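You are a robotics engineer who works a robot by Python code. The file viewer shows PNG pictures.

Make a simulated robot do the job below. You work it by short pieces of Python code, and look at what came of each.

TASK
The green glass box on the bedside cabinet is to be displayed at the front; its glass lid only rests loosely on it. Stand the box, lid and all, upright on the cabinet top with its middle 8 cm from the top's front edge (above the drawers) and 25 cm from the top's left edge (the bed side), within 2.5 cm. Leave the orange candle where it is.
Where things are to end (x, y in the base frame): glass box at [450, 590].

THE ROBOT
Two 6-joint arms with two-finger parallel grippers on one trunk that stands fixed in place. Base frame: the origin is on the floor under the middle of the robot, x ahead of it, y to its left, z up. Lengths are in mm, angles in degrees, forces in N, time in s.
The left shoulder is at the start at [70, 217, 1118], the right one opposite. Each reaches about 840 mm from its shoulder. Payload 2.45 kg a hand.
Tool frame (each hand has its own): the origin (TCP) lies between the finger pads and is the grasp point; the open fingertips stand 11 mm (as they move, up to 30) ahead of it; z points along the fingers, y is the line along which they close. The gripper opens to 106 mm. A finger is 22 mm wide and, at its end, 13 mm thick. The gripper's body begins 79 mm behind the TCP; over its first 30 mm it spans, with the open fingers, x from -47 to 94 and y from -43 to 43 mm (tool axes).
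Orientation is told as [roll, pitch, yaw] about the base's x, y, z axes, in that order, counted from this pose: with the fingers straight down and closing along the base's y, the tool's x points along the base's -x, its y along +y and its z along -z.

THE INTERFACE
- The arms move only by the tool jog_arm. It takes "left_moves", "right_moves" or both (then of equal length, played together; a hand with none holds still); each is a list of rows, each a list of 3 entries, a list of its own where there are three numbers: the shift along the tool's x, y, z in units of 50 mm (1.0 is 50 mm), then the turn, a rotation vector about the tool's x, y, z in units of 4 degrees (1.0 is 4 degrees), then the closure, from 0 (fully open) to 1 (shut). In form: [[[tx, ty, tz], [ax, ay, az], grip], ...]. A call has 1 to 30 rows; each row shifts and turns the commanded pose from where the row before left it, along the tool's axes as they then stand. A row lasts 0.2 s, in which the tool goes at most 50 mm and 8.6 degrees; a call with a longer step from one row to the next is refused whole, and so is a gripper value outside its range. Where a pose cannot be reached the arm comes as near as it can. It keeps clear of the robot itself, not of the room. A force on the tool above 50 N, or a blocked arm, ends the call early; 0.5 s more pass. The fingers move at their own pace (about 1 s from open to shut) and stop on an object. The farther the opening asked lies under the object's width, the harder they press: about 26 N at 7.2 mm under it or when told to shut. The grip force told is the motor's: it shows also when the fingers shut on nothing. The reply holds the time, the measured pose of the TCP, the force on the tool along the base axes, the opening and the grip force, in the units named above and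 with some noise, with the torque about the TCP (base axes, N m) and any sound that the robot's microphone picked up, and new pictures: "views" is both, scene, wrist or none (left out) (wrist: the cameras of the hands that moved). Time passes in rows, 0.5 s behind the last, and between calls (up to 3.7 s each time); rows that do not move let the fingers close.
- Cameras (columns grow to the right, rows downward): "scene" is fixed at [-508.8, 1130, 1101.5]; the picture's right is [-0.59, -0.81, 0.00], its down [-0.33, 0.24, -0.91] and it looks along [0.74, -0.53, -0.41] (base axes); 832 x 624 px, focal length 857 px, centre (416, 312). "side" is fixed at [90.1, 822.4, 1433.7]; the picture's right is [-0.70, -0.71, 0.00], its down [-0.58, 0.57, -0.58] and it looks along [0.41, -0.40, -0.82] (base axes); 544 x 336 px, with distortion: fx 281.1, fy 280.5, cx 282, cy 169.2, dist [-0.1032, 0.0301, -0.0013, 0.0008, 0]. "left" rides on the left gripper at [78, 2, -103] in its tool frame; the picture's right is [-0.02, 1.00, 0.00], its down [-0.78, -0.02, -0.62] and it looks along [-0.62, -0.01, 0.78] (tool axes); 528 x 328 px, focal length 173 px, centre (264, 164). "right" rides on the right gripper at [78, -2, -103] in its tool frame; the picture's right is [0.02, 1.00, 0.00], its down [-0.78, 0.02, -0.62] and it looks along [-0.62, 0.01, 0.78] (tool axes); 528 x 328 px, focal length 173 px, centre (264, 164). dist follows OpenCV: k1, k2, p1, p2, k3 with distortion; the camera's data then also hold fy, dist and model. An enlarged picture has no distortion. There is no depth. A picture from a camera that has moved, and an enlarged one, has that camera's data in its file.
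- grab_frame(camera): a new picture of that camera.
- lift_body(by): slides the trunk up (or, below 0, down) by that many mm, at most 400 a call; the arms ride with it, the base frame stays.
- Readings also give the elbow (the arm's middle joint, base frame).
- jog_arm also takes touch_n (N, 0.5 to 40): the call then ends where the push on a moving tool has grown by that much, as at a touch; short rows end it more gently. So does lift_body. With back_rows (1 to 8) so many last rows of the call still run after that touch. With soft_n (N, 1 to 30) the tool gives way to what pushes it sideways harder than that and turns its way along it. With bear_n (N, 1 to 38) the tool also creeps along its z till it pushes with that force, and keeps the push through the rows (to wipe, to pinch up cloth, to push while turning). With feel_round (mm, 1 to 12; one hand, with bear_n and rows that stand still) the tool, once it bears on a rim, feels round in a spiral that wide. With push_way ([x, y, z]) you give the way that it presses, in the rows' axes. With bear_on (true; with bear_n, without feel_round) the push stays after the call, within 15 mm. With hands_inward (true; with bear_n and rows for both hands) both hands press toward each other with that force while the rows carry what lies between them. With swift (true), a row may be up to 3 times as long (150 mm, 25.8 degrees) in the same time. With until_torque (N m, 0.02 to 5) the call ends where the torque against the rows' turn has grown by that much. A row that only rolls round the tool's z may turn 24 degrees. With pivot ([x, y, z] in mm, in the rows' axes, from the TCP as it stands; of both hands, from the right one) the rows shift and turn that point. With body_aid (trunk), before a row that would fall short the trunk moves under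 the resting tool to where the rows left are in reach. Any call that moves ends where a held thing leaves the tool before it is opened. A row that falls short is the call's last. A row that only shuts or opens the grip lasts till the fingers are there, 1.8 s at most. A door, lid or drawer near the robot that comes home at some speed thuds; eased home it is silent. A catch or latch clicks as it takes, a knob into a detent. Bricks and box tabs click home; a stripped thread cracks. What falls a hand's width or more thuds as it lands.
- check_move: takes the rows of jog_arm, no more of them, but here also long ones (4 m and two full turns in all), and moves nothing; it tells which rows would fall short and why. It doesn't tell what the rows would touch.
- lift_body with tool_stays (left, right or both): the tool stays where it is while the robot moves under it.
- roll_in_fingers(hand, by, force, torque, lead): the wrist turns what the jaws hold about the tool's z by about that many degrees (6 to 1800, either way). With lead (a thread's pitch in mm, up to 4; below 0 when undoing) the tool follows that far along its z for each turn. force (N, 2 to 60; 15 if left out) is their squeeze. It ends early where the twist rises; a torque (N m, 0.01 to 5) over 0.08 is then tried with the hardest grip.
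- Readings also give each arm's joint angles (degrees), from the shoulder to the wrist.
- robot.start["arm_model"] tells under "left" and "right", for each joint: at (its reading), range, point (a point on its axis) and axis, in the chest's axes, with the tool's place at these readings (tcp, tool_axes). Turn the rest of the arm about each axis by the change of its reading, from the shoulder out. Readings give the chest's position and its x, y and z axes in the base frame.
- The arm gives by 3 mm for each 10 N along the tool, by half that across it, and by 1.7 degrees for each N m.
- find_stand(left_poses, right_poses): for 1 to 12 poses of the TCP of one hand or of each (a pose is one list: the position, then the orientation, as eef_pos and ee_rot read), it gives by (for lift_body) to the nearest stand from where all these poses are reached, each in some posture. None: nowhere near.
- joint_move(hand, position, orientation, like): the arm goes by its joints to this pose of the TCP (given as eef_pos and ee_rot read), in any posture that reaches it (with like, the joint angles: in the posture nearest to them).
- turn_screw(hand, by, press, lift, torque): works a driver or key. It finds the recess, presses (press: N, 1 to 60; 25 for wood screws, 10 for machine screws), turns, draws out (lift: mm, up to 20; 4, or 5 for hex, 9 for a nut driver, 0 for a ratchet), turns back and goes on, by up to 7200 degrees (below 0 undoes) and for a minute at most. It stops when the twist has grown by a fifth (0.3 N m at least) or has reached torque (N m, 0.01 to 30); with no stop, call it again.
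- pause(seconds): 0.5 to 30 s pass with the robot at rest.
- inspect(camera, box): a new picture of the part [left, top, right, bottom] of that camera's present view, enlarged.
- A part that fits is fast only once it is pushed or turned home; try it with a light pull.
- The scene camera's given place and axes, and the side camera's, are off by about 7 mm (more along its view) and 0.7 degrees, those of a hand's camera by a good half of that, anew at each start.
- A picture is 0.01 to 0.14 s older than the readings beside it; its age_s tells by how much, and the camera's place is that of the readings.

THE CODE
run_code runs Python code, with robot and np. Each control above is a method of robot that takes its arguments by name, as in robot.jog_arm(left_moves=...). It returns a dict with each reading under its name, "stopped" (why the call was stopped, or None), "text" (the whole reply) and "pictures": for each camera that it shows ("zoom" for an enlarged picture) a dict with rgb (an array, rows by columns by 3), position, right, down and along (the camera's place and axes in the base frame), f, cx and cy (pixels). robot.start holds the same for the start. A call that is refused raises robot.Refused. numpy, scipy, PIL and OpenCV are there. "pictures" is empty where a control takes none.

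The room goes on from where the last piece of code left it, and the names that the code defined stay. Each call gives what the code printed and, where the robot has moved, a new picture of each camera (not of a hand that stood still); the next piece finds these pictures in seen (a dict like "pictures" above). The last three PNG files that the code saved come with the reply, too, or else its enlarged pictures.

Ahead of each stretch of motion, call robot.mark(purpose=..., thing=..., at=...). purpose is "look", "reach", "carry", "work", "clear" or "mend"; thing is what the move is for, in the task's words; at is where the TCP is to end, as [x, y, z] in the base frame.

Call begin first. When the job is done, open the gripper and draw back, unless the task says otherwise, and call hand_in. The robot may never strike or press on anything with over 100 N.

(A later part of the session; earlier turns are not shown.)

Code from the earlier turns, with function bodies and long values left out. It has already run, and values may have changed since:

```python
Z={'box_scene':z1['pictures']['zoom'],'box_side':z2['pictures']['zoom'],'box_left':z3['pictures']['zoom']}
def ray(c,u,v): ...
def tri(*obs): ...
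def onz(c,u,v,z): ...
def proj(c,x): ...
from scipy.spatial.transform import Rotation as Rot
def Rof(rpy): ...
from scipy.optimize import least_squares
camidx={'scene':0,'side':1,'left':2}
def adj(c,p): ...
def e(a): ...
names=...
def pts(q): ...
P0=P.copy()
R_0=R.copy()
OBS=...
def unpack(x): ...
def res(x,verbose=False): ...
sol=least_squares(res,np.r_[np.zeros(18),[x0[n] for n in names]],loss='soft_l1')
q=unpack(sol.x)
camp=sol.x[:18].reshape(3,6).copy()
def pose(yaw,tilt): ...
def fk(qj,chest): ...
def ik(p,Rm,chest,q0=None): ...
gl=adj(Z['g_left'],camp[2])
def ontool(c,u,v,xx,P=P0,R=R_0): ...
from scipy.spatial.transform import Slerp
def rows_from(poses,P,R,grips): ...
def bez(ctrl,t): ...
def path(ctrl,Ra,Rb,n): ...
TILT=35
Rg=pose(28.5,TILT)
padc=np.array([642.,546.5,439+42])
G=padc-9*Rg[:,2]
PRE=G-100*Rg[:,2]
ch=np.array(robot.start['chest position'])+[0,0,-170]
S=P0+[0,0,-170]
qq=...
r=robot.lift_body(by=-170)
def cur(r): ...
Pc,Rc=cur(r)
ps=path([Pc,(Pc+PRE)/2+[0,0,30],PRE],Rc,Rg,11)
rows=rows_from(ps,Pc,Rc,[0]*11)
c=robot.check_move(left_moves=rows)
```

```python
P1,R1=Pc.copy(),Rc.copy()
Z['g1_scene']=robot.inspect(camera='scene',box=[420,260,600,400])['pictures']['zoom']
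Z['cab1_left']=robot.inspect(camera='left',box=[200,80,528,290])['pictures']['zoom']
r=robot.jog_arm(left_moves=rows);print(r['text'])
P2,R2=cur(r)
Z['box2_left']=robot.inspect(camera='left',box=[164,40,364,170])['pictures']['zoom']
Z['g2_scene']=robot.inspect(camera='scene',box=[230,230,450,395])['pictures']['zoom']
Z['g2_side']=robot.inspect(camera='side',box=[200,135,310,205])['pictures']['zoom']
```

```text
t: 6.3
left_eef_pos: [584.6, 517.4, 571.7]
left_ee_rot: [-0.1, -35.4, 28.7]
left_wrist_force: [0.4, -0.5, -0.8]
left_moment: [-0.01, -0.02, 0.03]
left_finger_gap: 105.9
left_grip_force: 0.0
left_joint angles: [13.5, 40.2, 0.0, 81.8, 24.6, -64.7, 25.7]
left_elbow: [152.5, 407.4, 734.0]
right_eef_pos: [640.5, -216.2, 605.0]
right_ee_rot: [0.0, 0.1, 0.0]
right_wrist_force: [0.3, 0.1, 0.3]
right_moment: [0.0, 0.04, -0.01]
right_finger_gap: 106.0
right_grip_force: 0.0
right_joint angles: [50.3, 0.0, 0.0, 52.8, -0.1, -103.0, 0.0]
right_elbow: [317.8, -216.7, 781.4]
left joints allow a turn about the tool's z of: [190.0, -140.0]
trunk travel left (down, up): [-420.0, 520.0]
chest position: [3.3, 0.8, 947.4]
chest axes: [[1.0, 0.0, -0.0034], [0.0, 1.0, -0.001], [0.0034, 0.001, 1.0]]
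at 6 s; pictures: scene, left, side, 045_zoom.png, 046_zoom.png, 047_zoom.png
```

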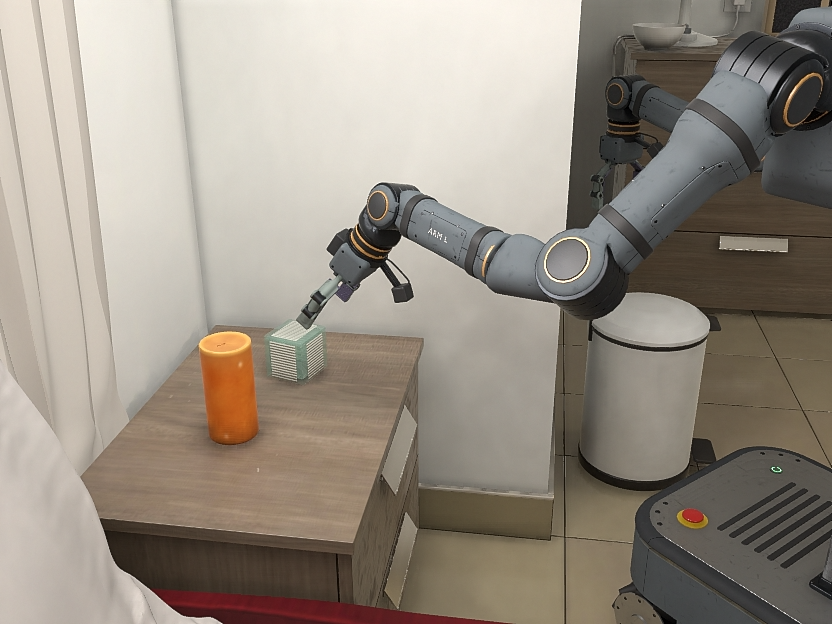

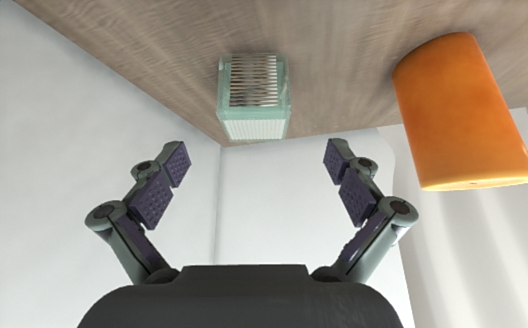

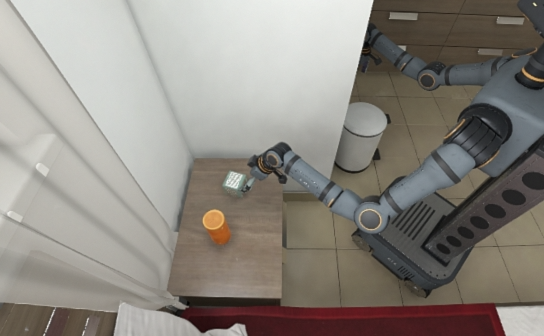

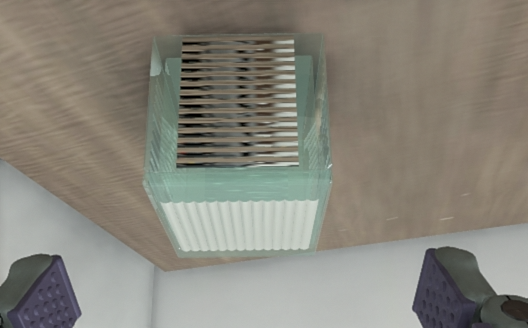

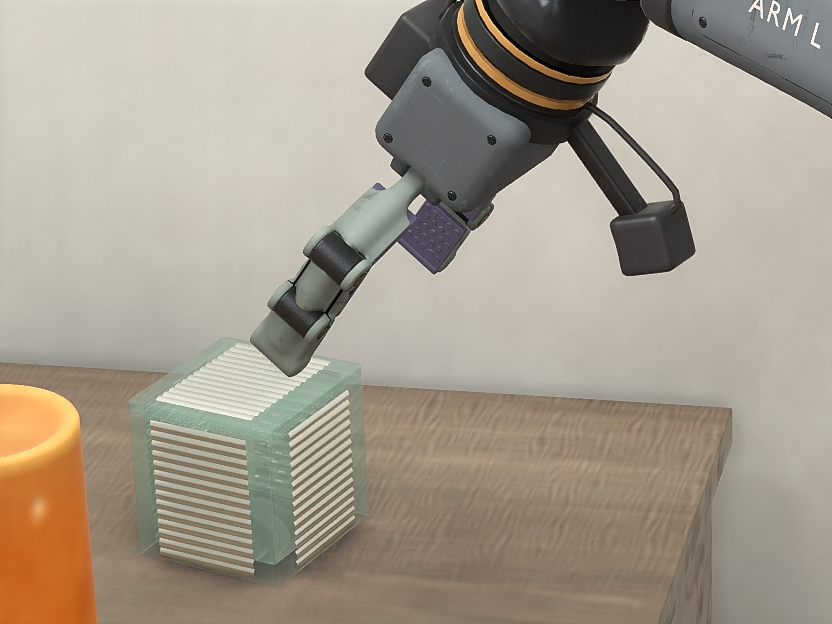

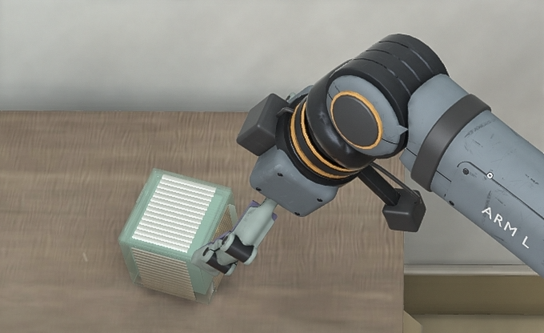

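```python
d=pts(q);cc=adj(Z['box2_left'],camp[2])
for n in ['tfar','tright','tnear','tleft','bnear','bright','wfar','wright','wnear','wleft','BR']: print(n,proj(cc,d[n]).round(1))
OBS+= [('tfar','box2_left',178,257),('tleft','box2_left',316,254),('tright','box2_left',143,183),('tnear','box2_left',332,180),
('bright','box2_left',154,35),('bnear','box2_left',324,33),('wright','box2_left',162,203),('wnear','box2_left',318,200),('wfar','box2_left',182,250),('wleft','box2_left',309,248),('BR','box2_left',164,272)]
sol=least_squares(res,sol.x,loss='soft_l1')
print(res(sol.x)[2*48:2*59].reshape(-1,2).round(1)*3)
q=unpack(sol.x);sd=np.sqrt(np.diag(np.linalg.inv(sol.jac.T@sol.jac)));camp=sol.x[:18].reshape(3,6).copy()
print(camp.round(2))
print({n:(round(float(q[n]),1),round(float(sd[18+i]),1)) for i,n in enumerate(names)})
d=pts(q);print('target',d['FL']-e(q['ca'])*250+e(q['ca']-90)*80)
_=robot.inspect(camera='left',box=[205,45,305,145])
```

```text
tfar [183.7 256. ]
tright [150.1 182.5]
tnear [336.8 179.2]
tleft [317.5 253.8]
bnear [326.7  32.2]
bright [160.2  35.5]
wfar [187.9 249. ]
wright [167.5 200.5]
wnear [322.3 197.8]
wleft [311.5 246.9]
BR [169. 272.]
[[ 0.   0.9]
 [ 1.8 -0.3]
 [-1.2  0.3]
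 [ 0.9  0.6]
 [ 0.9 -0. ]
 [ 0.6  0.9]
 [-1.2 -0.9]
 [ 0.3 -0.9]
 [ 0.3 -1.2]
 [ 1.8  0. ]
 [-0.6 -0.3]]
[[-5.340e+00 -1.330e+00  1.244e+01  6.700e-01  1.400e-01  3.300e-01]
 [-5.300e-01  9.700e-01  3.480e+00 -2.700e-01 -1.000e-01 -1.000e-02]
 [ 4.460e+00  2.300e-01  3.360e+00 -9.000e-02  2.900e-01  4.000e-02]]
{'fx': (621.9, 3.0), 'fy': (298.9, 1.5), 'zt': (440.9, 2.3), 'ca': (135.1, 0.2), 'W': (575.1, 4.1), 'D': (391.3, 3.0), 'bx': (641.7, 2.3), 'by': (544.1, 1.2), 'bz': (514.4, 1.7), 'ba': (28.4, 0.4), 'bw': (35.2, 0.5), 'bd': (36.6, 0.5), 'ww': (23.7, 0.5), 'wd': (32.2, 0.5), 'wz': (1.3, 0.5), 'sx': (419.5, 1.5), 'sy': (727.1, 2.3), 'kx': (525.2, 2.1), 'ky': (712.4, 2.2), 'kz': (586.7, 1.6), 'tip': (10.7, 1.2), 'flx': (0.0, 1.0), 'fly': (0.0, 1.0), 'fl2x': (0.0, 1.0), 'fl2y': (0.0, 1.0)}
target [448.13341763 585.16422604 440.94085966]
at 6 s; pictures: 049_zoom.png
```

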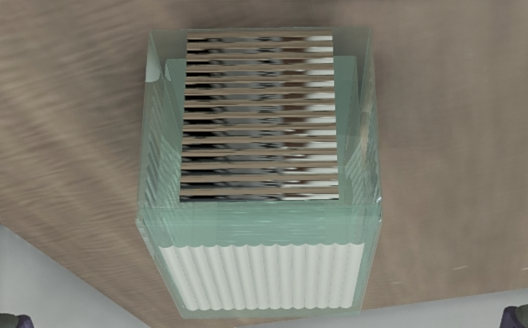

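```python
Rg=pose(28.4,TILT)
padc=np.array([q['bx'],q['by'],q['zt']+41]);G=padc-9*Rg[:,2];print(G)
robot.mark(purpose='reach',thing='green glass box',at=G.round().tolist())
Pc,Rc=cur(r)
ps=path([Pc,G],Rc,Rg,7)
rows=rows_from(ps,Pc,Rc,[0]*7)
c=robot.check_move(left_moves=rows);print(c['text'])
if 'every row' in c['text']:
    r=robot.jog_arm(left_moves=rows);print(r['text'][:330])
    Pc,Rc=cur(r)
    if r['stopped'] is None and np.linalg.norm(Pc-G)<5 and np.linalg.norm(r['left_wrist_force'])<3:
        r=robot.jog_arm(left_moves=[[[0,0,0],[0,0,0],0.45]]);print(r['text'])
Z['g3_scene']=robot.inspect(camera='scene',box=[230,280,390,400])['pictures']['zoom']
Z['g3_side']=robot.inspect(camera='side',box=[205,155,285,205])['pictures']['zoom']
Z['g3_left']=robot.inspect(camera='left',box=[124,90,404,280])['pictures']['zoom']
```

```text
[637.12857566 541.65222168 489.31322805]
every row is in reach
t: 8.2
left_eef_pos: [636.4, 540.6, 489.6]
left_ee_rot: [-0.2, -34.7, 28.4]
left_wrist_force: [0.1, -0.3, -0.4]
left_moment: [-0.01, -0.01, 0.0]
left_finger_gap: 105.9
left_grip_force: 0.2
left_joint angles: [32.2, 29.1, 0.0, 45.5, 18.4, -47.6, 11.0]
left_elbow: [234.7, 359.0, 739.4]
right_eef_pos: [640.2, -215.9, 604.9]
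right_e
t: 9.2
left_eef_pos: [636.7, 540.6, 491.2]
left_ee_rot: [-0.1, -34.6, 28.4]
left_wrist_force: [1.3, 1.1, 0.3]
left_mean force: [0.61, 0.2, 0.27]
left_moment: [0.12, -0.07, -0.02]
left_finger_gap: 75.1
left_grip_force: 25.4
left_joint angles: [32.1, 29.1, 0.0, 45.8, 18.3, -47.8, 11.2]
left_elbow: [231.5, 361.0, 743.3]
right_eef_pos: [640.3, -215.9, 605.0]
right_ee_rot: [0.0, 0.1, 0.0]
right_wrist_force: [-0.5, -0.1, 0.2]
right_mean force: [-0.06, 0.23, 0.1]
right_moment: [-0.01, 0.01, 0.02]
right_finger_gap: 106.0
right_grip_force: 0.2
right_joint angles: [50.2, 0.0, 0.0, 52.9, -0.1, -103.1, 0.0]
right_elbow: [317.5, -214.7, 782.0]
left joints allow a turn about the tool's z of: [180.0, -160.0]
trunk travel left (down, up): [-420.0, 520.0]
chest position: [3.8, 0.3, 946.7]
chest axes: [[1.0, 0.0, -0.0038], [0.0, 1.0, -0.001], [0.0038, 0.001, 1.0]]
at 9 s; pictures: scene, left, side, 053_zoom.png, 054_zoom.png, 055_zoom.png
```

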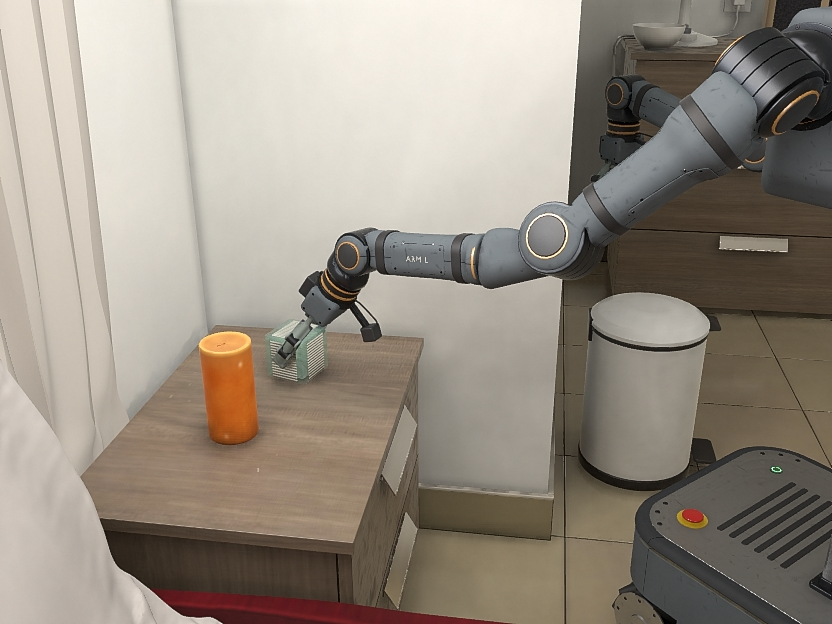

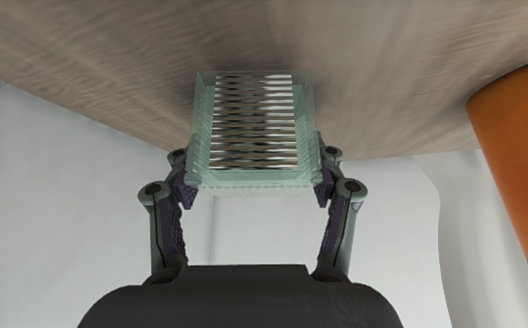

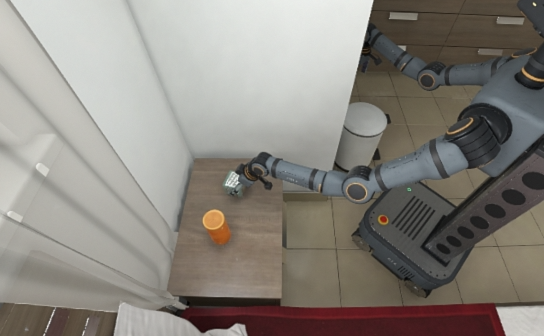

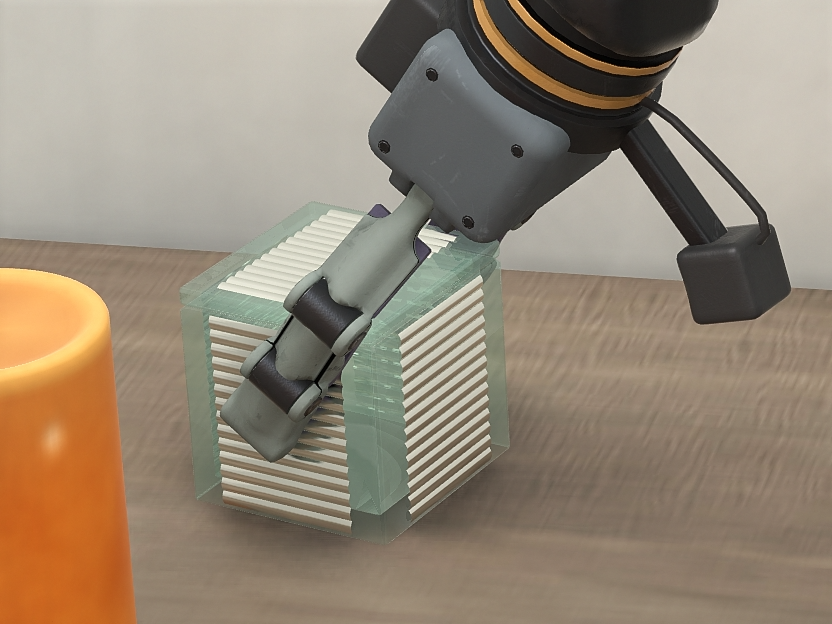

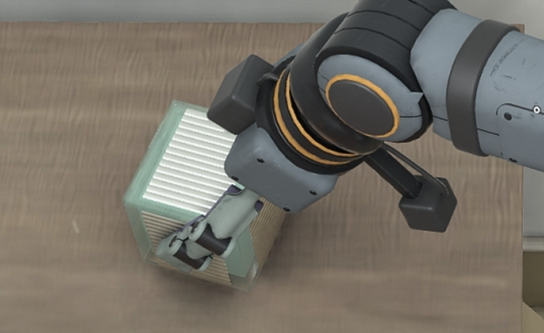

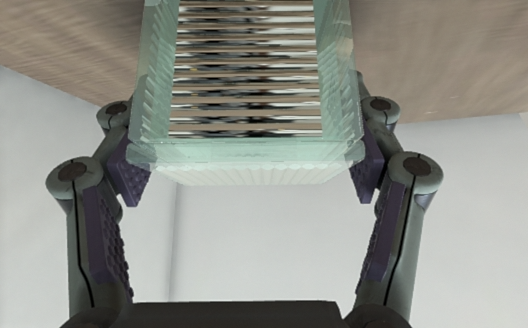

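```python
d=pts(q);cc=adj(Z['g3_scene'],camp[0])
for n in ['tfar','tleft','bnear','bright']: print(n,proj(cc,d[n]).round(1))
Pg,Rgm=cur(r)
Bc=np.array([q['bx'],q['by'],q['zt']]);T=np.array([449.5,588.5,q['zt']])
Rz=Rot.from_euler('z',q['ca']-90-q['ba'],degrees=True).as_matrix()
Rp=Rz@Rgm;PL=T+Rz@(Pg-Bc);print(PL)
END=PL+[0,0,10]
ctrl=[Pg,Pg+[0,0,45],(Pg+PL)/2+[-10,-45,35],PL+[0,0,40],END]
ps=path(ctrl,Rgm,Rp,14)
K=np.array([q['kx'],q['ky']]);ch=np.array(r['chest position']);qq=np.array(r['left_joint angles'])
hull=np.array([[x,y,z] for x in(-14,14) for y in(-68,68) for z in(25,-10,-40)]+[[x,y,z] for x in(-60,94) for y in(-45,45) for z in(-79,-130)])
boxc=np.array([Rgm.T@(d[n]-Pg) for n in ['bfar','bright','bnear','bleft']])
for p,rr in ps:
    qq,er=ik(p,rr,ch,qq);h=p+hull@rr.T;b=p+boxc@rr.T
    print(p.round(),qq.round(),round(er,1),'gap hand',round(np.linalg.norm(h[:,:2]-K,axis=1).min()-39),'box',round(np.linalg.norm(b[:,:2]-K,axis=1).min()-39),(b[:,2]-q['zt']).round(1))
rows=rows_from(ps,Pg,Rgm,[0.45]*len(ps))
print(robot.check_move(left_moves=rows)['text'])
```

```text
tfar [307.4 203.2]
tleft [176.1 290.8]
bnear [383.6 547.3]
bright [506.1 448.9]
[445.74808746 583.71237105 491.2       ]
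[637. 541. 494.] [ 33.  29.   0.  44.  18. -48.  11.] 0.0 gap hand 97 box 128 [2.8 2.8 2.8 2.8]
[634. 540. 502.] [ 31.  30.   0.  48.  18. -50.  13.] 0.0 gap hand 96 box 128 [10.6 10.6 10.6 10.6]
[625. 539. 511.] [ 28.  31.   0.  54.  18. -53.  16.] 0.0 gap hand 93 box 127 [20. 20. 20. 20.]
[609. 538. 518.] [ 23.  33.   0.  62.  19. -56.  20.] 0.0 gap hand 86 box 118 [27.1 27.1 27.1 27.1]
[588. 538. 523.] [ 18.  35.   0.  69.  20. -58.  25.] 0.0 gap hand 75 box 104 [31.6 31.6 31.6 31.6]
[565. 540. 525.] [ 12.  38.   0.  75.  21. -59.  30.] 0.0 gap hand 65 box 90 [34.1 34.1 34.1 34.1]
[540. 545. 526.] [  6.  42.   0.  81.  23. -60.  36.] 0.0 gap hand 59 box 77 [35. 35. 35. 35.]
[516. 551. 526.] [  0.  46.   0.  85.  25. -59.  42.] 0.0 gap hand 58 box 68 [34.5 34.5 34.5 34.5]
[494. 558. 524.] [ -5.  51.   0.  88.  26. -58.  47.] 0.0 gap hand 63 box 63 [32.8 32.8 32.8 32.8]
[475. 567. 521.] [-10.  55.   0.  90.  28. -56.  53.] 0.0 gap hand 70 box 62 [29.9 29.9 29.9 29.9]
[460. 575. 517.] [-14.  58.   0.  91.  29. -53.  57.] 0.0 gap hand 78 box 63 [25.5 25.5 25.5 25.5]
[450. 581. 511.] [-17.  59.   0.  91.  29. -52.  59.] 0.0 gap hand 84 box 66 [19.4 19.4 19.4 19.4]
[446. 583. 504.] [-17.  59.   0.  90.  28. -51.  59.] 0.0 gap hand 87 box 67 [12.8 12.8 12.8 12.8]
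[446. 584. 501.] [-16.  58.   0.  89.  28. -51.  59.] 0.0 gap hand 87 box 67 [10. 10. 10. 10.]
every row is in reach
at 9 s; pictures: scene, side
```

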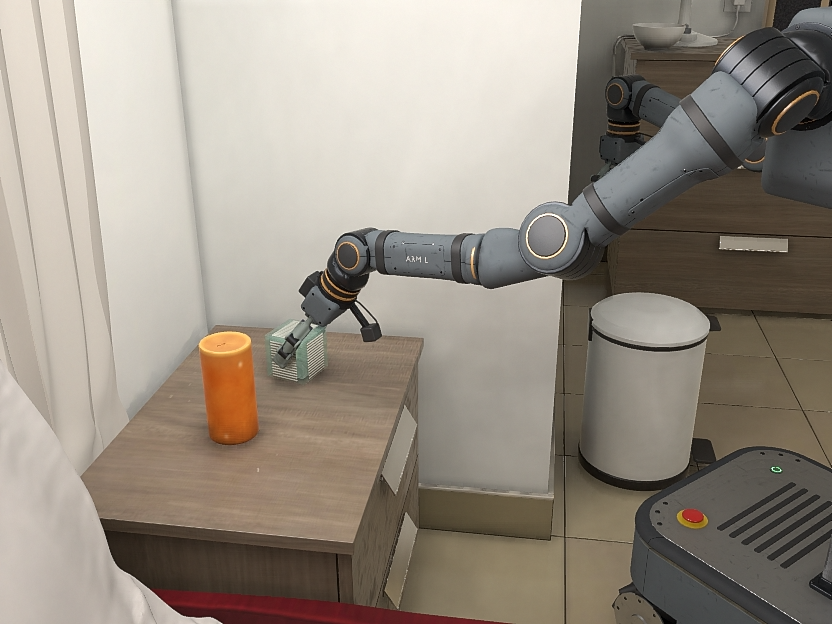

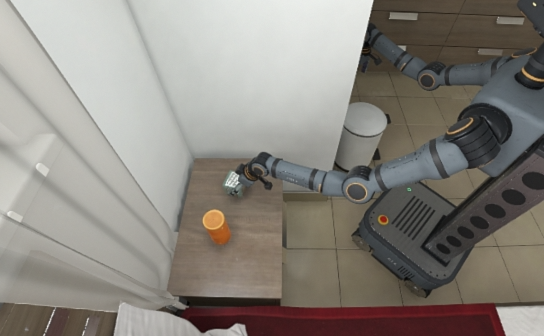

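```python
robot.mark(purpose='carry',thing='green glass box',at=PL.round().tolist())
r=robot.jog_arm(left_moves=rows);print(r['text'])
Z['g4_scene']=robot.inspect(camera='scene',box=[260,340,420,460])['pictures']['zoom']
Z['g4_side']=robot.inspect(camera='side',box=[215,195,315,257])['pictures']['zoom']
Z['g4_left']=robot.inspect(camera='left',box=[124,90,404,280])['pictures']['zoom']
```

```text
t: 12.8
left_eef_pos: [452.3, 577.4, 512.4]
left_ee_rot: [-0.3, -35.8, 44.1]
left_wrist_force: [0.8, -3.1, 25.6]
left_moment: [0.07, -0.26, -0.28]
left_finger_gap: 76.4
left_grip_force: 25.8
left_joint angles: [-17.0, 59.4, 0.0, 91.3, 27.3, -51.2, 60.5]
left_elbow: [55.1, 473.4, 793.0]
right_eef_pos: [639.3, -217.4, 604.9]
right_ee_rot: [0.0, 0.0, -0.1]
right_wrist_force: [-0.4, 0.8, -0.2]
right_moment: [-0.01, -0.01, 0.0]
right_finger_gap: 106.0
right_grip_force: 0.1
right_joint angles: [50.4, 0.0, 0.0, 52.4, -0.1, -102.8, 0.0]
right_elbow: [317.4, -218.7, 780.6]
left joints allow a turn about the tool's z of: [230.0, -110.0]
trunk travel left (down, up): [-420.0, 520.0]
chest position: [-0.1, -1.6, 947.6]
chest axes: [[1.0, 0.0002, -0.0004], [-0.0002, 1.0, 0.0024], [0.0004, -0.0024, 1.0]]
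at 13 s; pictures: scene, left, side, 060_zoom.png, 061_zoom.png, 062_zoom.png
```

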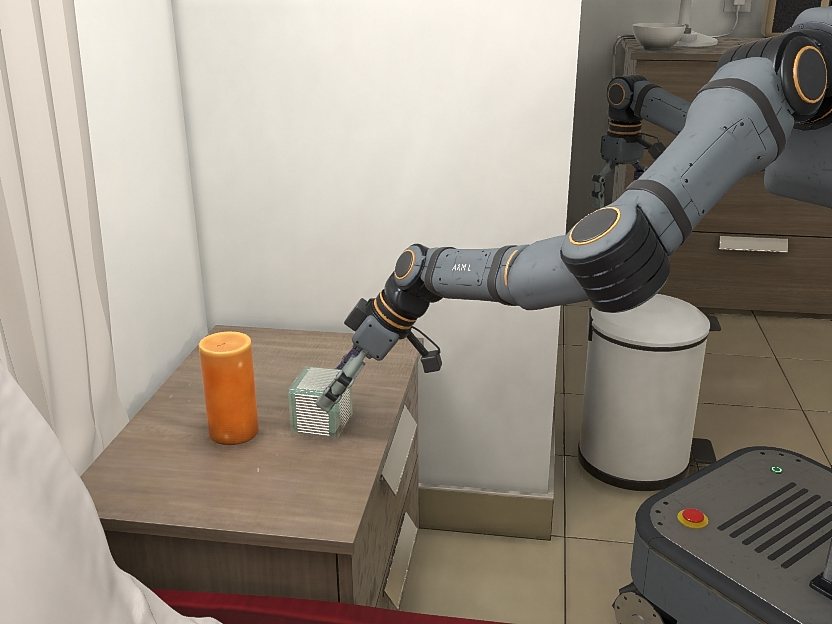

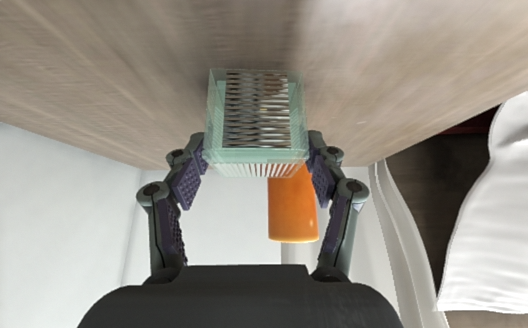

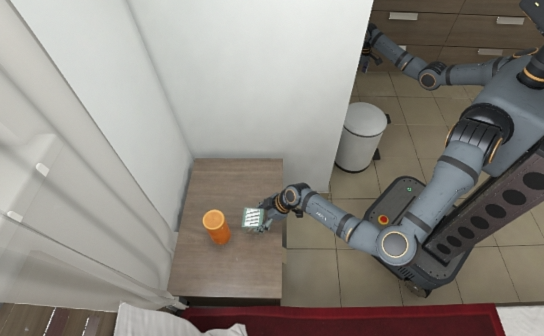

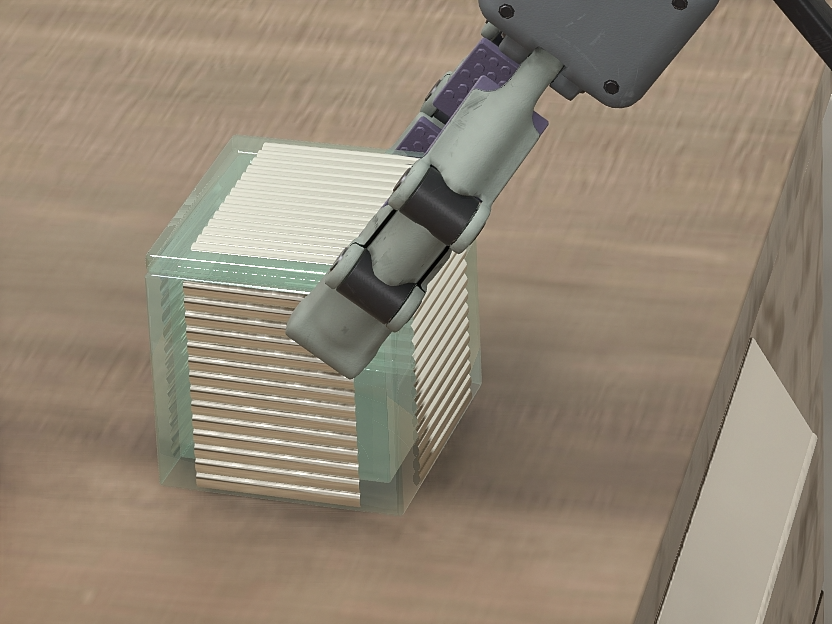

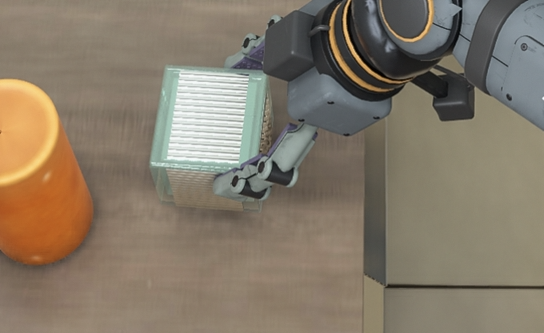

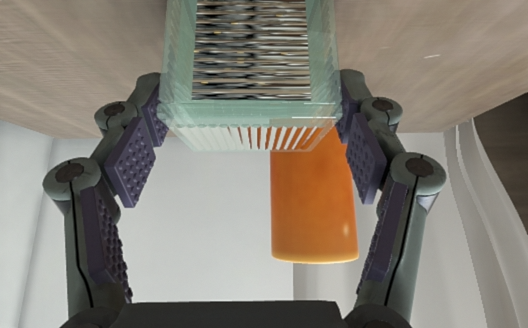

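```python
def fitbox(obs,x0=None):
    def corners(x):
        Rb=Rot.from_euler('xyz',x[3:6],degrees=True).as_matrix();H=q['bz']-q['zt'];o={}
        for n,(i,j) in dict(far=(1,-1),right=(-1,-1),near=(-1,1),left=(1,1)).items():
            o['t'+n]=x[:3]+Rb@[i*q['bw'],j*q['bd'],H];o['b'+n]=x[:3]+Rb@[i*q['bw'],j*q['bd'],0];o['w'+n]=x[:3]+Rb@[i*q['ww'],j*q['wd'],H+q['wz']]
        return o
    def f(x):
        o=corners(x);return np.concatenate([proj(adj(Z[c],camp[camidx[c.split('_')[1]]]),o[n])-[u,v] for n,c,u,v in obs])
    s_=least_squares(f,np.array([460,590,441,0,0,45.]) if x0 is None else x0,loss='soft_l1')
    return s_.x,s_.fun.reshape(-1,2).round(1),corners(s_.x)
xb,er,co=fitbox([('tfar','g4_scene',234,136),('tleft','g4_scene',146,256),('bleft','g4_scene',160,485),('bnear','g4_scene',404,516),('bright','g4_scene',482,385),('wfar','g4_scene',264,143),('wleft','g4_scene',190,250),
('tfar','g4_side',165,66),('tleft','g4_side',150,164),('wfar','g4_side',180,71),('wright','g4_side',249,75),('wnear','g4_side',240,163),('wleft','g4_side',167,159),('bnear','g4_side',262,211),
('tright','g4_left',157,117),('tnear','g4_left',342,118),('tfar','g4_left',190,150),('tleft','g4_left',311,151)])
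print(xb.round(1));print(er);print({k:v.round(1) for k,v in co.items() if k[0]=='b'})
print('off',xb[:2]-[450,590],np.linalg.norm(xb[:2]-[450,590]))
print('from front',(xb[:3]-d['FL'])@e(q['ca']-90),'from left',-(xb[:3]-d['FL'])@e(q['ca']))
g=robot.grab_frame(camera='left');print(g['text'])
_=robot.inspect(camera='left',box=[185,60,335,190])
_=robot.inspect(camera='scene',box=[275,355,375,445])
```

```text
[4.721e+02 5.965e+02 4.409e+02 1.000e-01 0.000e+00 4.160e+01]
[[-0.4  0.2]
 [-1.1  0.6]
 [ 1.8  4.2]
 [ 0.3  1.1]
 [-3.2 -0.1]
 [ 2.5 -0.2]
 [ 0.3 -1.2]
 [ 0.4 -1.1]
 [-0.7 -0.4]
 [ 0.7 -0.1]
 [-0.1  0.1]
 [-2.  -0.9]
 [ 0.2 -1.4]
 [-1.   1.2]
 [-1.3  0.7]
 [ 0.6 -0.4]
 [ 2.3  2.3]
 [-0.2  0.8]]
{'bfar': array([522.7, 592.5, 440.9]), 'bright': array([470.1, 545.7, 440.9]), 'bnear': array([421.4, 600.5, 441. ]), 'bleft': array([474.1, 647.2, 440.9])}
off [22.07451376  6.47756609] 23.00528243837923
from front 104.916337141787 from left 258.96347534266397
taken
at 13 s; pictures: 065_zoom.png, 066_zoom.png
```

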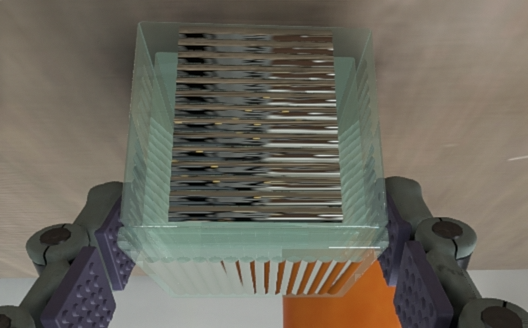

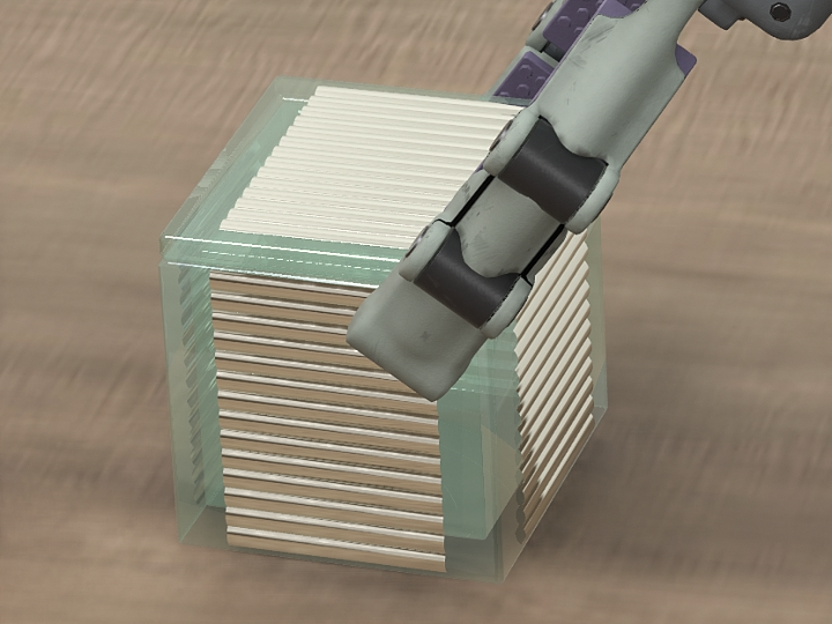

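```python
robot.mark(purpose='mend',thing='green glass box',at=[430,570,512])
Pc,Rc=cur(r)
def wrows(steps,R,g): return [[(R.T@np.array(s_,float)/50).tolist(),[0,0,0],g] for s_ in steps]
r=robot.jog_arm(left_moves=wrows([[0,0,4],[0,0,5],[0,0,4],[0,0,2],[0,0,0],[0,0,0]],Rp,0.45));print(r['text'])
Z['g5_scene']=robot.inspect(camera='scene',box=[260,340,420,460])['pictures']['zoom']
Z['g5_side']=robot.inspect(camera='side',box=[215,195,315,257])['pictures']['zoom']
Z['g5_left']=robot.inspect(camera='left',box=[124,90,404,280])['pictures']['zoom']
```

```text
t: 14.1
left_eef_pos: [449.4, 583.2, 514.7]
left_ee_rot: [-0.1, -34.4, 44.9]
left_wrist_force: [0.9, -0.6, -2.1]
left_mean force: [0.23, -0.6, -2.16]
left_moment: [-0.09, 0.0, -0.01]
left_finger_gap: 76.4
left_grip_force: 25.6
left_joint angles: [-18.0, 61.8, 0.0, 91.7, 29.8, -51.8, 61.7]
left_elbow: [54.3, 480.1, 803.2]
right_eef_pos: [640.0, -216.8, 604.6]
right_ee_rot: [-0.1, 0.1, 0.0]
right_wrist_force: [-0.8, 0.4, 0.0]
right_mean force: [0.2, 0.05, 0.09]
right_moment: [0.0, -0.03, 0.0]
right_finger_gap: 106.0
right_grip_force: 0.0
right_joint angles: [50.2, 0.0, 0.0, 53.0, 0.0, -103.1, 0.0]
right_elbow: [318.2, -217.6, 779.1]
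left joints allow a turn about the tool's z of: [230.0, -110.0]
trunk travel left (down, up): [-420.0, 520.0]
chest position: [3.2, 0.4, 946.9]
chest axes: [[1.0, 0.0003, -0.0033], [-0.0003, 1.0, -0.0017], [0.0033, 0.0017, 1.0]]
at 14 s; pictures: scene, left, side, 068_zoom.png, 069_zoom.png, 070_zoom.png
```

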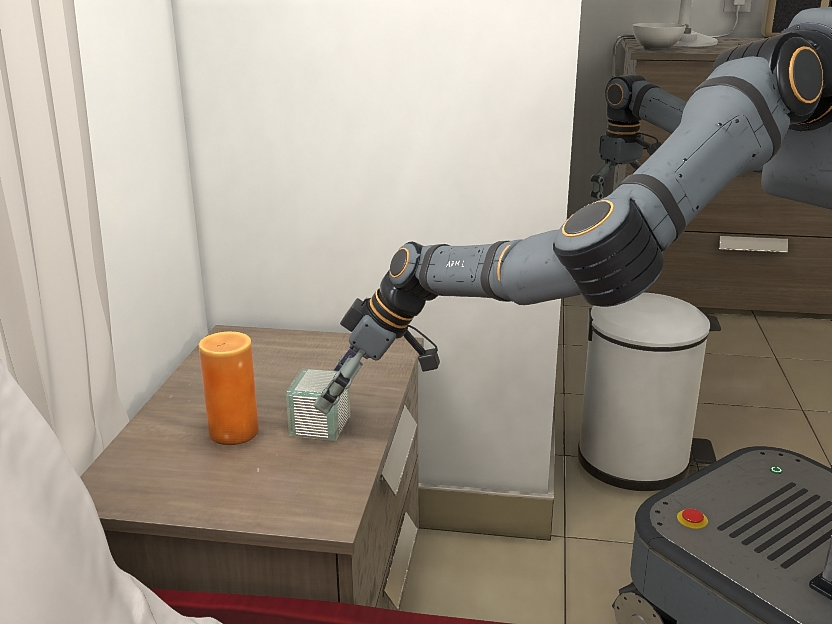

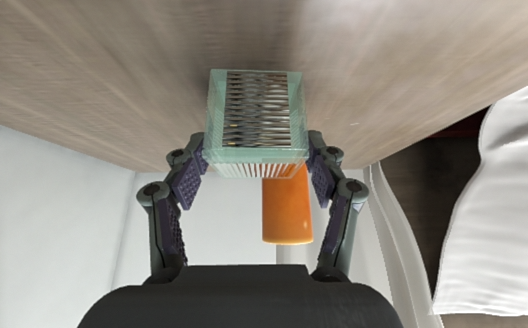

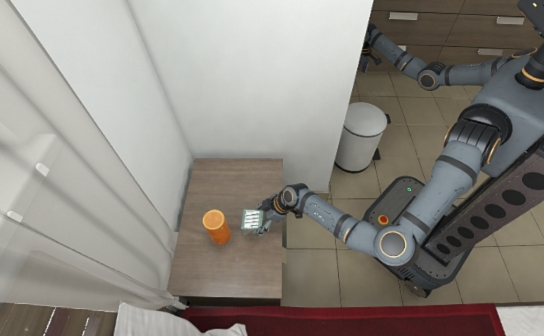

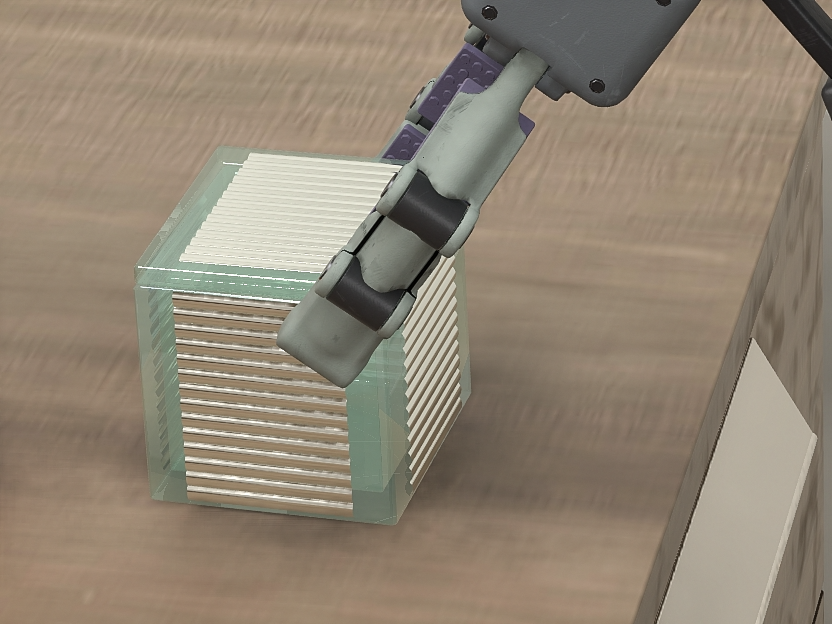

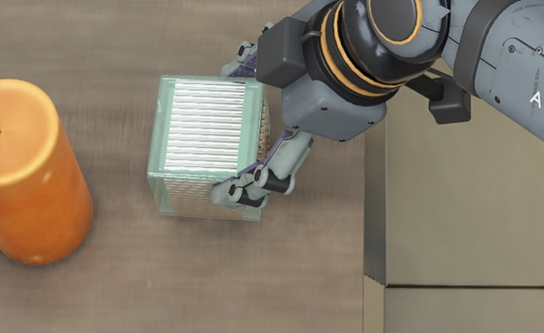

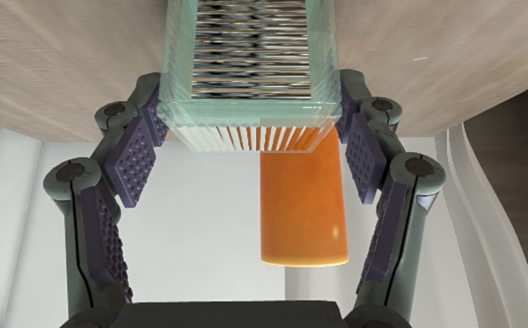

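```python
xb,er,co=fitbox([('tfar','g5_scene',221,147),('tleft','g5_scene',134,267),('bleft','g5_scene',151,499),('bnear','g5_scene',396,526),('bright','g5_scene',472,396),('wfar','g5_scene',250,153),('wleft','g5_scene',178,261),
('tfar','g5_side',161,75),('tleft','g5_side',148,173),('wfar','g5_side',176,80),('wright','g5_side',246,83),('wnear','g5_side',237,170),('wleft','g5_side',165,168),('bnear','g5_side',260,221),('bleft','g5_side',160,215),
('tright','g5_left',157,117),('tnear','g5_left',342,118),('tfar','g5_left',190,151),('tleft','g5_left',311,153)])
print(xb.round(1).tolist());print(er.tolist());print({k:v.round(1) for k,v in co.items() if k[0]=='b'})
```

```text
[467.2, 602.4, 441.7, 0.6, 0.7, 42.1]
[[-0.6, 0.0], [-1.3, -0.3], [1.0, 2.9], [0.5, 0.3], [-2.3, -1.3], [3.6, 0.0], [0.2, -2.7], [0.8, -0.7], [-1.6, 0.4], [1.2, -0.0], [-0.3, 0.3], [-1.6, 0.8], [-0.7, -0.8], [-0.1, 0.4], [0.2, 1.2], [-1.3, -1.3], [0.6, -0.7], [1.4, 1.5], [-0.9, 0.0]]
{'bfar': array([517.8, 598.8, 441. ]), 'bright': array([465.6, 551.6, 441.8]), 'bnear': array([416.5, 605.9, 442.5]), 'bleft': array([468.7, 653.1, 441.7])}
at 14 s; pictures: none, as the robot has not moved
```

```python
Pc,Rc=cur(r);dl=np.r_[T[:2]-xb[:2],0]
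robot.mark(purpose='mend',thing='green glass box',at=(Pc+dl+[0,0,-1]).round().tolist())
ps=path([Pc,Pc+[0,0,7],Pc+dl+[0,0,7],Pc+dl+[0,0,4]],Rc,Rc,5)
r=robot.jog_arm(left_moves=rows_from(ps,Pc,Rc,[0.45]*5));print(r['text'][:260])
if r['stopped'] is None and r['left_wrist_force'][2]<-0.8:
    r=robot.jog_arm(left_moves=wrows([[0,0,-1.5]]*2+[[0,0,-1]]*5,Rc,0.45),touch_n=2.5);print(r['stopped'],r['text'][:400])
Z['g6_scene']=robot.inspect(camera='scene',box=[260,340,420,460])['pictures']['zoom']
Z['g6_side']=robot.inspect(camera='side',box=[215,195,315,257])['pictures']['zoom']
Z['g6_left']=robot.inspect(camera='left',box=[124,90,404,280])['pictures']['zoom']
```

```text
t: 15.6
left_eef_pos: [431.0, 568.6, 518.3]
left_ee_rot: [0.1, -34.4, 44.9]
left_wrist_force: [-0.1, 0.7, -3.8]
left_moment: [-0.1, 0.05, -0.02]
left_finger_gap: 76.4
left_grip_force: 25.9
left_joint angles: [-26.4, 69.0, 0.0, 97.7, 29.5, -50.0, 72.5]
left_elb
stopped in row 7 (left hand): the force on the tool changed by as much as was asked; the commanded pose now lies on the row's line, as far along as the tool got t: 17.4
left_eef_pos: [429.2, 570.2, 514.1]
left_ee_rot: [0.1, -34.7, 44.9]
left_wrist_force: [1.1, -0.7, -3.5]
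left_moment: [-0.1, 0.13, 0.01]
left_finger_gap: 76.4
left_grip_force: 25.3
left_joint angles: [-26.0, 67.7, 0.0, 97.1, 28.6, -49.8, 71.7]
left_elbow: [46.8, 492.4, 834.1]
right_eef_pos: [640.1, -217.0, 604.4]
right_ee_rot: [-0.1, 0.1, 0.0]
right_wrist_force: [-0.8, 0.3, 0.0]
right_momen
at 17 s; pictures: scene, left, side, 074_zoom.png, 075_zoom.png, 076_zoom.png
```

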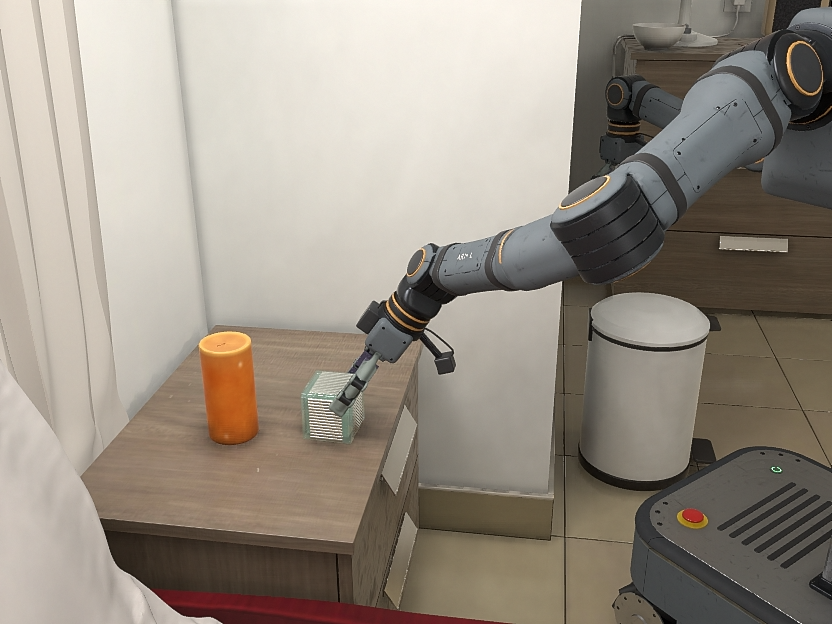

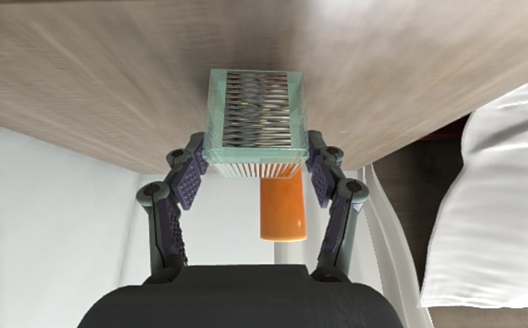

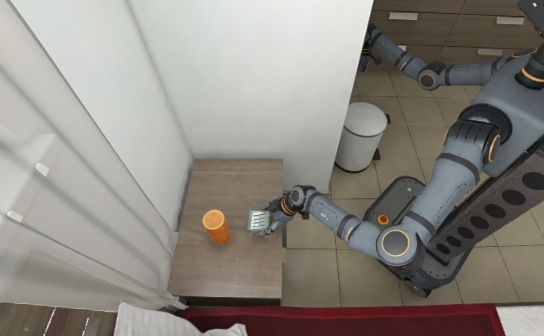

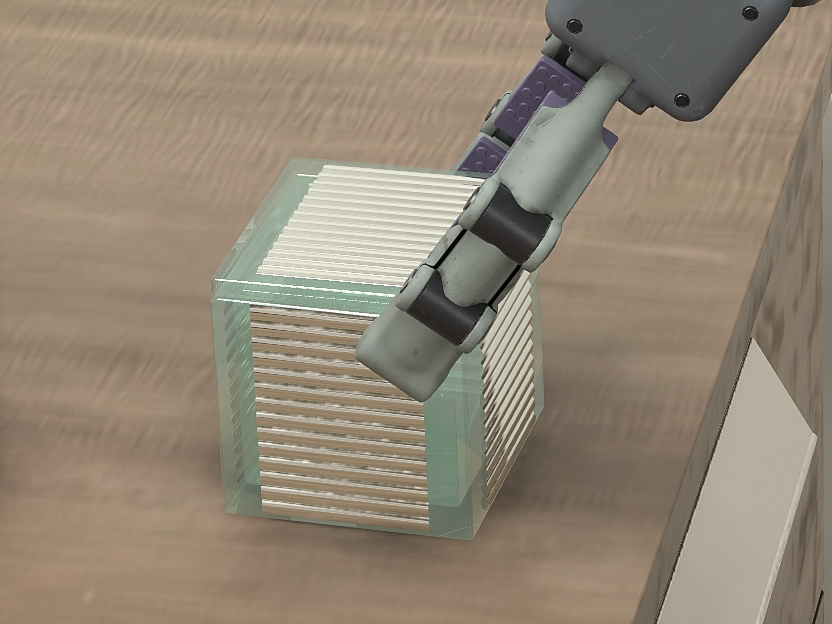

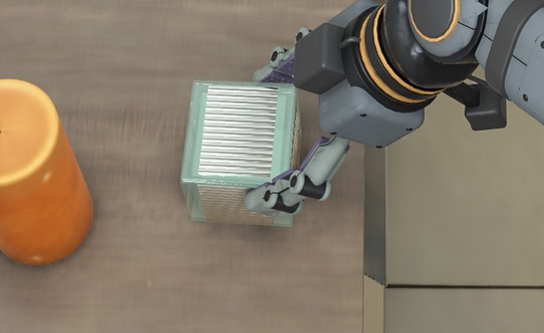

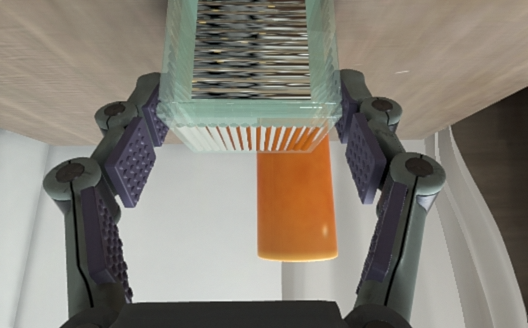

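```python
xb,er,co=fitbox([('tfar','g6_scene',293,158),('tleft','g6_scene',212,280),('bleft','g6_scene',226,513),('bnear','g6_scene',473,541),('bright','g6_scene',545,408),('wfar','g6_scene',324,165),('wleft','g6_scene',256,273),
('tfar','g6_side',193,80),('tleft','g6_side',181,179),('wfar','g6_side',208,86),('wright','g6_side',278,89),('wnear','g6_side',271,177),('wleft','g6_side',198,174),('bnear','g6_side',292,227),('bleft','g6_side',191,221),
('tright','g6_left',157,117),('tnear','g6_left',342,118),('tfar','g6_left',190,151),('tleft','g6_left',311,153)])
print(xb.round(1).tolist());print({k:v.round(1) for k,v in co.items() if k[0]=='b'})
Pc,Rc=cur(r);A=Pc+[0,0,-2];OUT=np.array([395.,485,595])
ps=path([A,A-65*Rc[:,2],OUT],Rc,pose(38,28),7)
ch=np.array(r['chest position']);qq=np.array(r['left_joint angles'])
fing=np.array([[x,y,z] for x in(-11,0,11) for y in(-66,-53,53,66) for z in(11,0,-15,-45)])
Rb=Rot.from_euler('z',xb[5],degrees=True).as_matrix()
for p,rr in ps:
    qq,er=ik(p,rr,ch,qq);h=(p+fing@rr.T-xb[:3]-[0,0,37.5])@Rb
    print(p.round(),qq.round(),round(er,1),'gap',np.linalg.norm(np.maximum(abs(h)-[38,38,38],0),axis=1).min().round())
back=rows_from(ps,A,Rc,[0]*7)
print(robot.check_move(left_moves=wrows([[0,0,-2]],Rc,0.45)+back)['text'])
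```

```text
[448.7, 589.4, 441.7, 0.6, 0.4, 42.4]
{'bfar': array([499.4, 586.1, 441.1]), 'bright': array([447.4, 538.6, 441.6]), 'bnear': array([398. , 592.7, 442.3]), 'bleft': array([450. , 640.2, 441.9])}
[427. 568. 517.] [-26.  68.   0.  97.  29. -50.  71.] 0.0 gap 14.0
[420. 559. 531.] [-35.  81.   0. 101.  33. -45.  83.] 0.0 gap 13.0
[412. 545. 550.] [-39.  90.   0. 105.  36. -46.  90.] 12.7 gap 28.0
[404. 525. 569.] [-36.  90.   0. 109.  39. -53.  87.] 24.7 gap 52.0
[399. 505. 583.] [-34.  90.   0. 113.  42. -58.  86.] 31.2 gap 72.0
[396. 491. 592.] [-32.  90.   0. 115.  43. -61.  85.] 33.4 gap 85.0
[395. 485. 595.] [-32.  90.   0. 116.  44. -62.  85.] 33.7 gap 90.0
left hand would fall short: row 4, 5, 6, 7 (row 4: the arm can't take that pose from this posture; short by 23.0 mm and 2.0 degrees; the last pose is in reach with the trunk moved by 100.0 mm; with body_aid the robot looks for a place from which the rows are in reach)
at 17 s; pictures: scene, side
```

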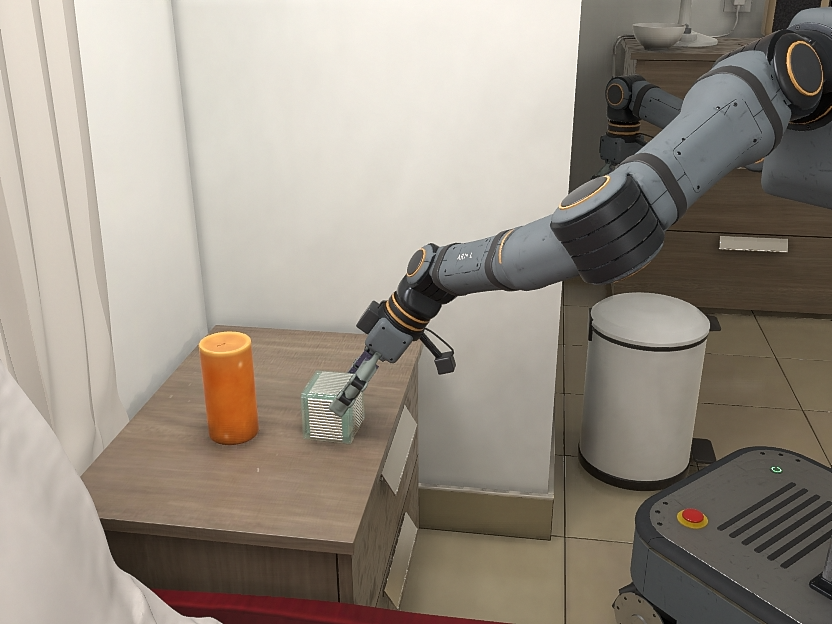

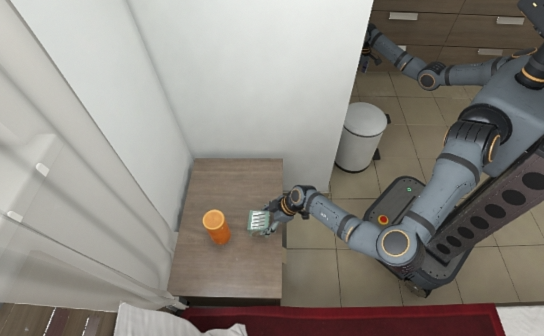

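```python
robot.mark(purpose='carry',thing='green glass box',at=A.round().tolist())
r=robot.jog_arm(left_moves=wrows([[0,0,-1.2],[0,0,-1.0]],Rc,0.45));print(r['text'][:200])
if r['left_wrist_force'][2]>-2:
    robot.mark(purpose='clear',thing='green glass box',at=(A+[0,0,170]).round().tolist())
    r=robot.jog_arm(left_moves=[[[0,0,0],[0,0,0],0]]);print(r['text'][:260])
    if r['left_finger_gap']>100:
        r=robot.lift_body(by=170);print(r['text'])
Z['g7_scene']=robot.inspect(camera='scene',box=[260,340,420,460])['pictures']['zoom']
Z['g7_side']=robot.inspect(camera='side',box=[215,195,315,257])['pictures']['zoom']
Z['cab7_scene']=robot.inspect(camera='scene',box=[60,290,460,590])['pictures']['zoom']
```

```text
t: 18.0
left_eef_pos: [429.9, 570.3, 514.5]
left_ee_rot: [0.1, -34.8, 44.8]
left_wrist_force: [-0.7, -0.3, -1.1]
left_moment: [-0.03, -0.06, -0.03]
left_finger_gap: 76.4
left_grip_force: 26.0
left_joi
t: 19.0
left_eef_pos: [429.3, 569.6, 511.9]
left_ee_rot: [-0.1, -34.9, 45.0]
left_wrist_force: [0.4, -1.2, 0.1]
left_mean force: [-0.08, 0.28, 0.16]
left_moment: [0.01, 0.01, 0.01]
left_finger_gap: 105.6
left_grip_force: 0.1
left_joint angles: [-25.7, 66.8, 0.
t: 21.8
left_eef_pos: [429.4, 569.1, 682.2]
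left_ee_rot: [-0.1, -34.8, 45.0]
left_wrist_force: [-0.2, 0.5, 0.0]
left_moment: [0.02, 0.01, -0.01]
left_finger_gap: 105.6
left_grip_force: 0.1
left_joint angles: [-25.6, 66.5, 0.0, 96.8, 27.7, -49.7, 71.3]
left_elbow: [43.7, 490.8, 999.7]
right_eef_pos: [639.0, -216.4, 773.4]
right_ee_rot: [-0.1, 0.1, 0.0]
right_wrist_force: [-0.2, -0.5, -0.7]
right_moment: [0.0, -0.02, 0.02]
right_finger_gap: 106.0
right_grip_force: 0.1
right_joint angles: [49.9, 0.0, 0.0, 53.1, 0.0, -103.0, 0.0]
right_elbow: [314.9, -217.3, 947.5]
trunk travel left (down, up): [-590.0, 350.0]
chest position: [3.9, 1.2, 1117.6]
chest axes: [[1.0, 0.0, -0.003], [0.0, 1.0, -0.0013], [0.003, 0.0013, 1.0]]
at 22 s; pictures: scene, right, left, side, 083_zoom.png, 084_zoom.png, 085_zoom.png
```

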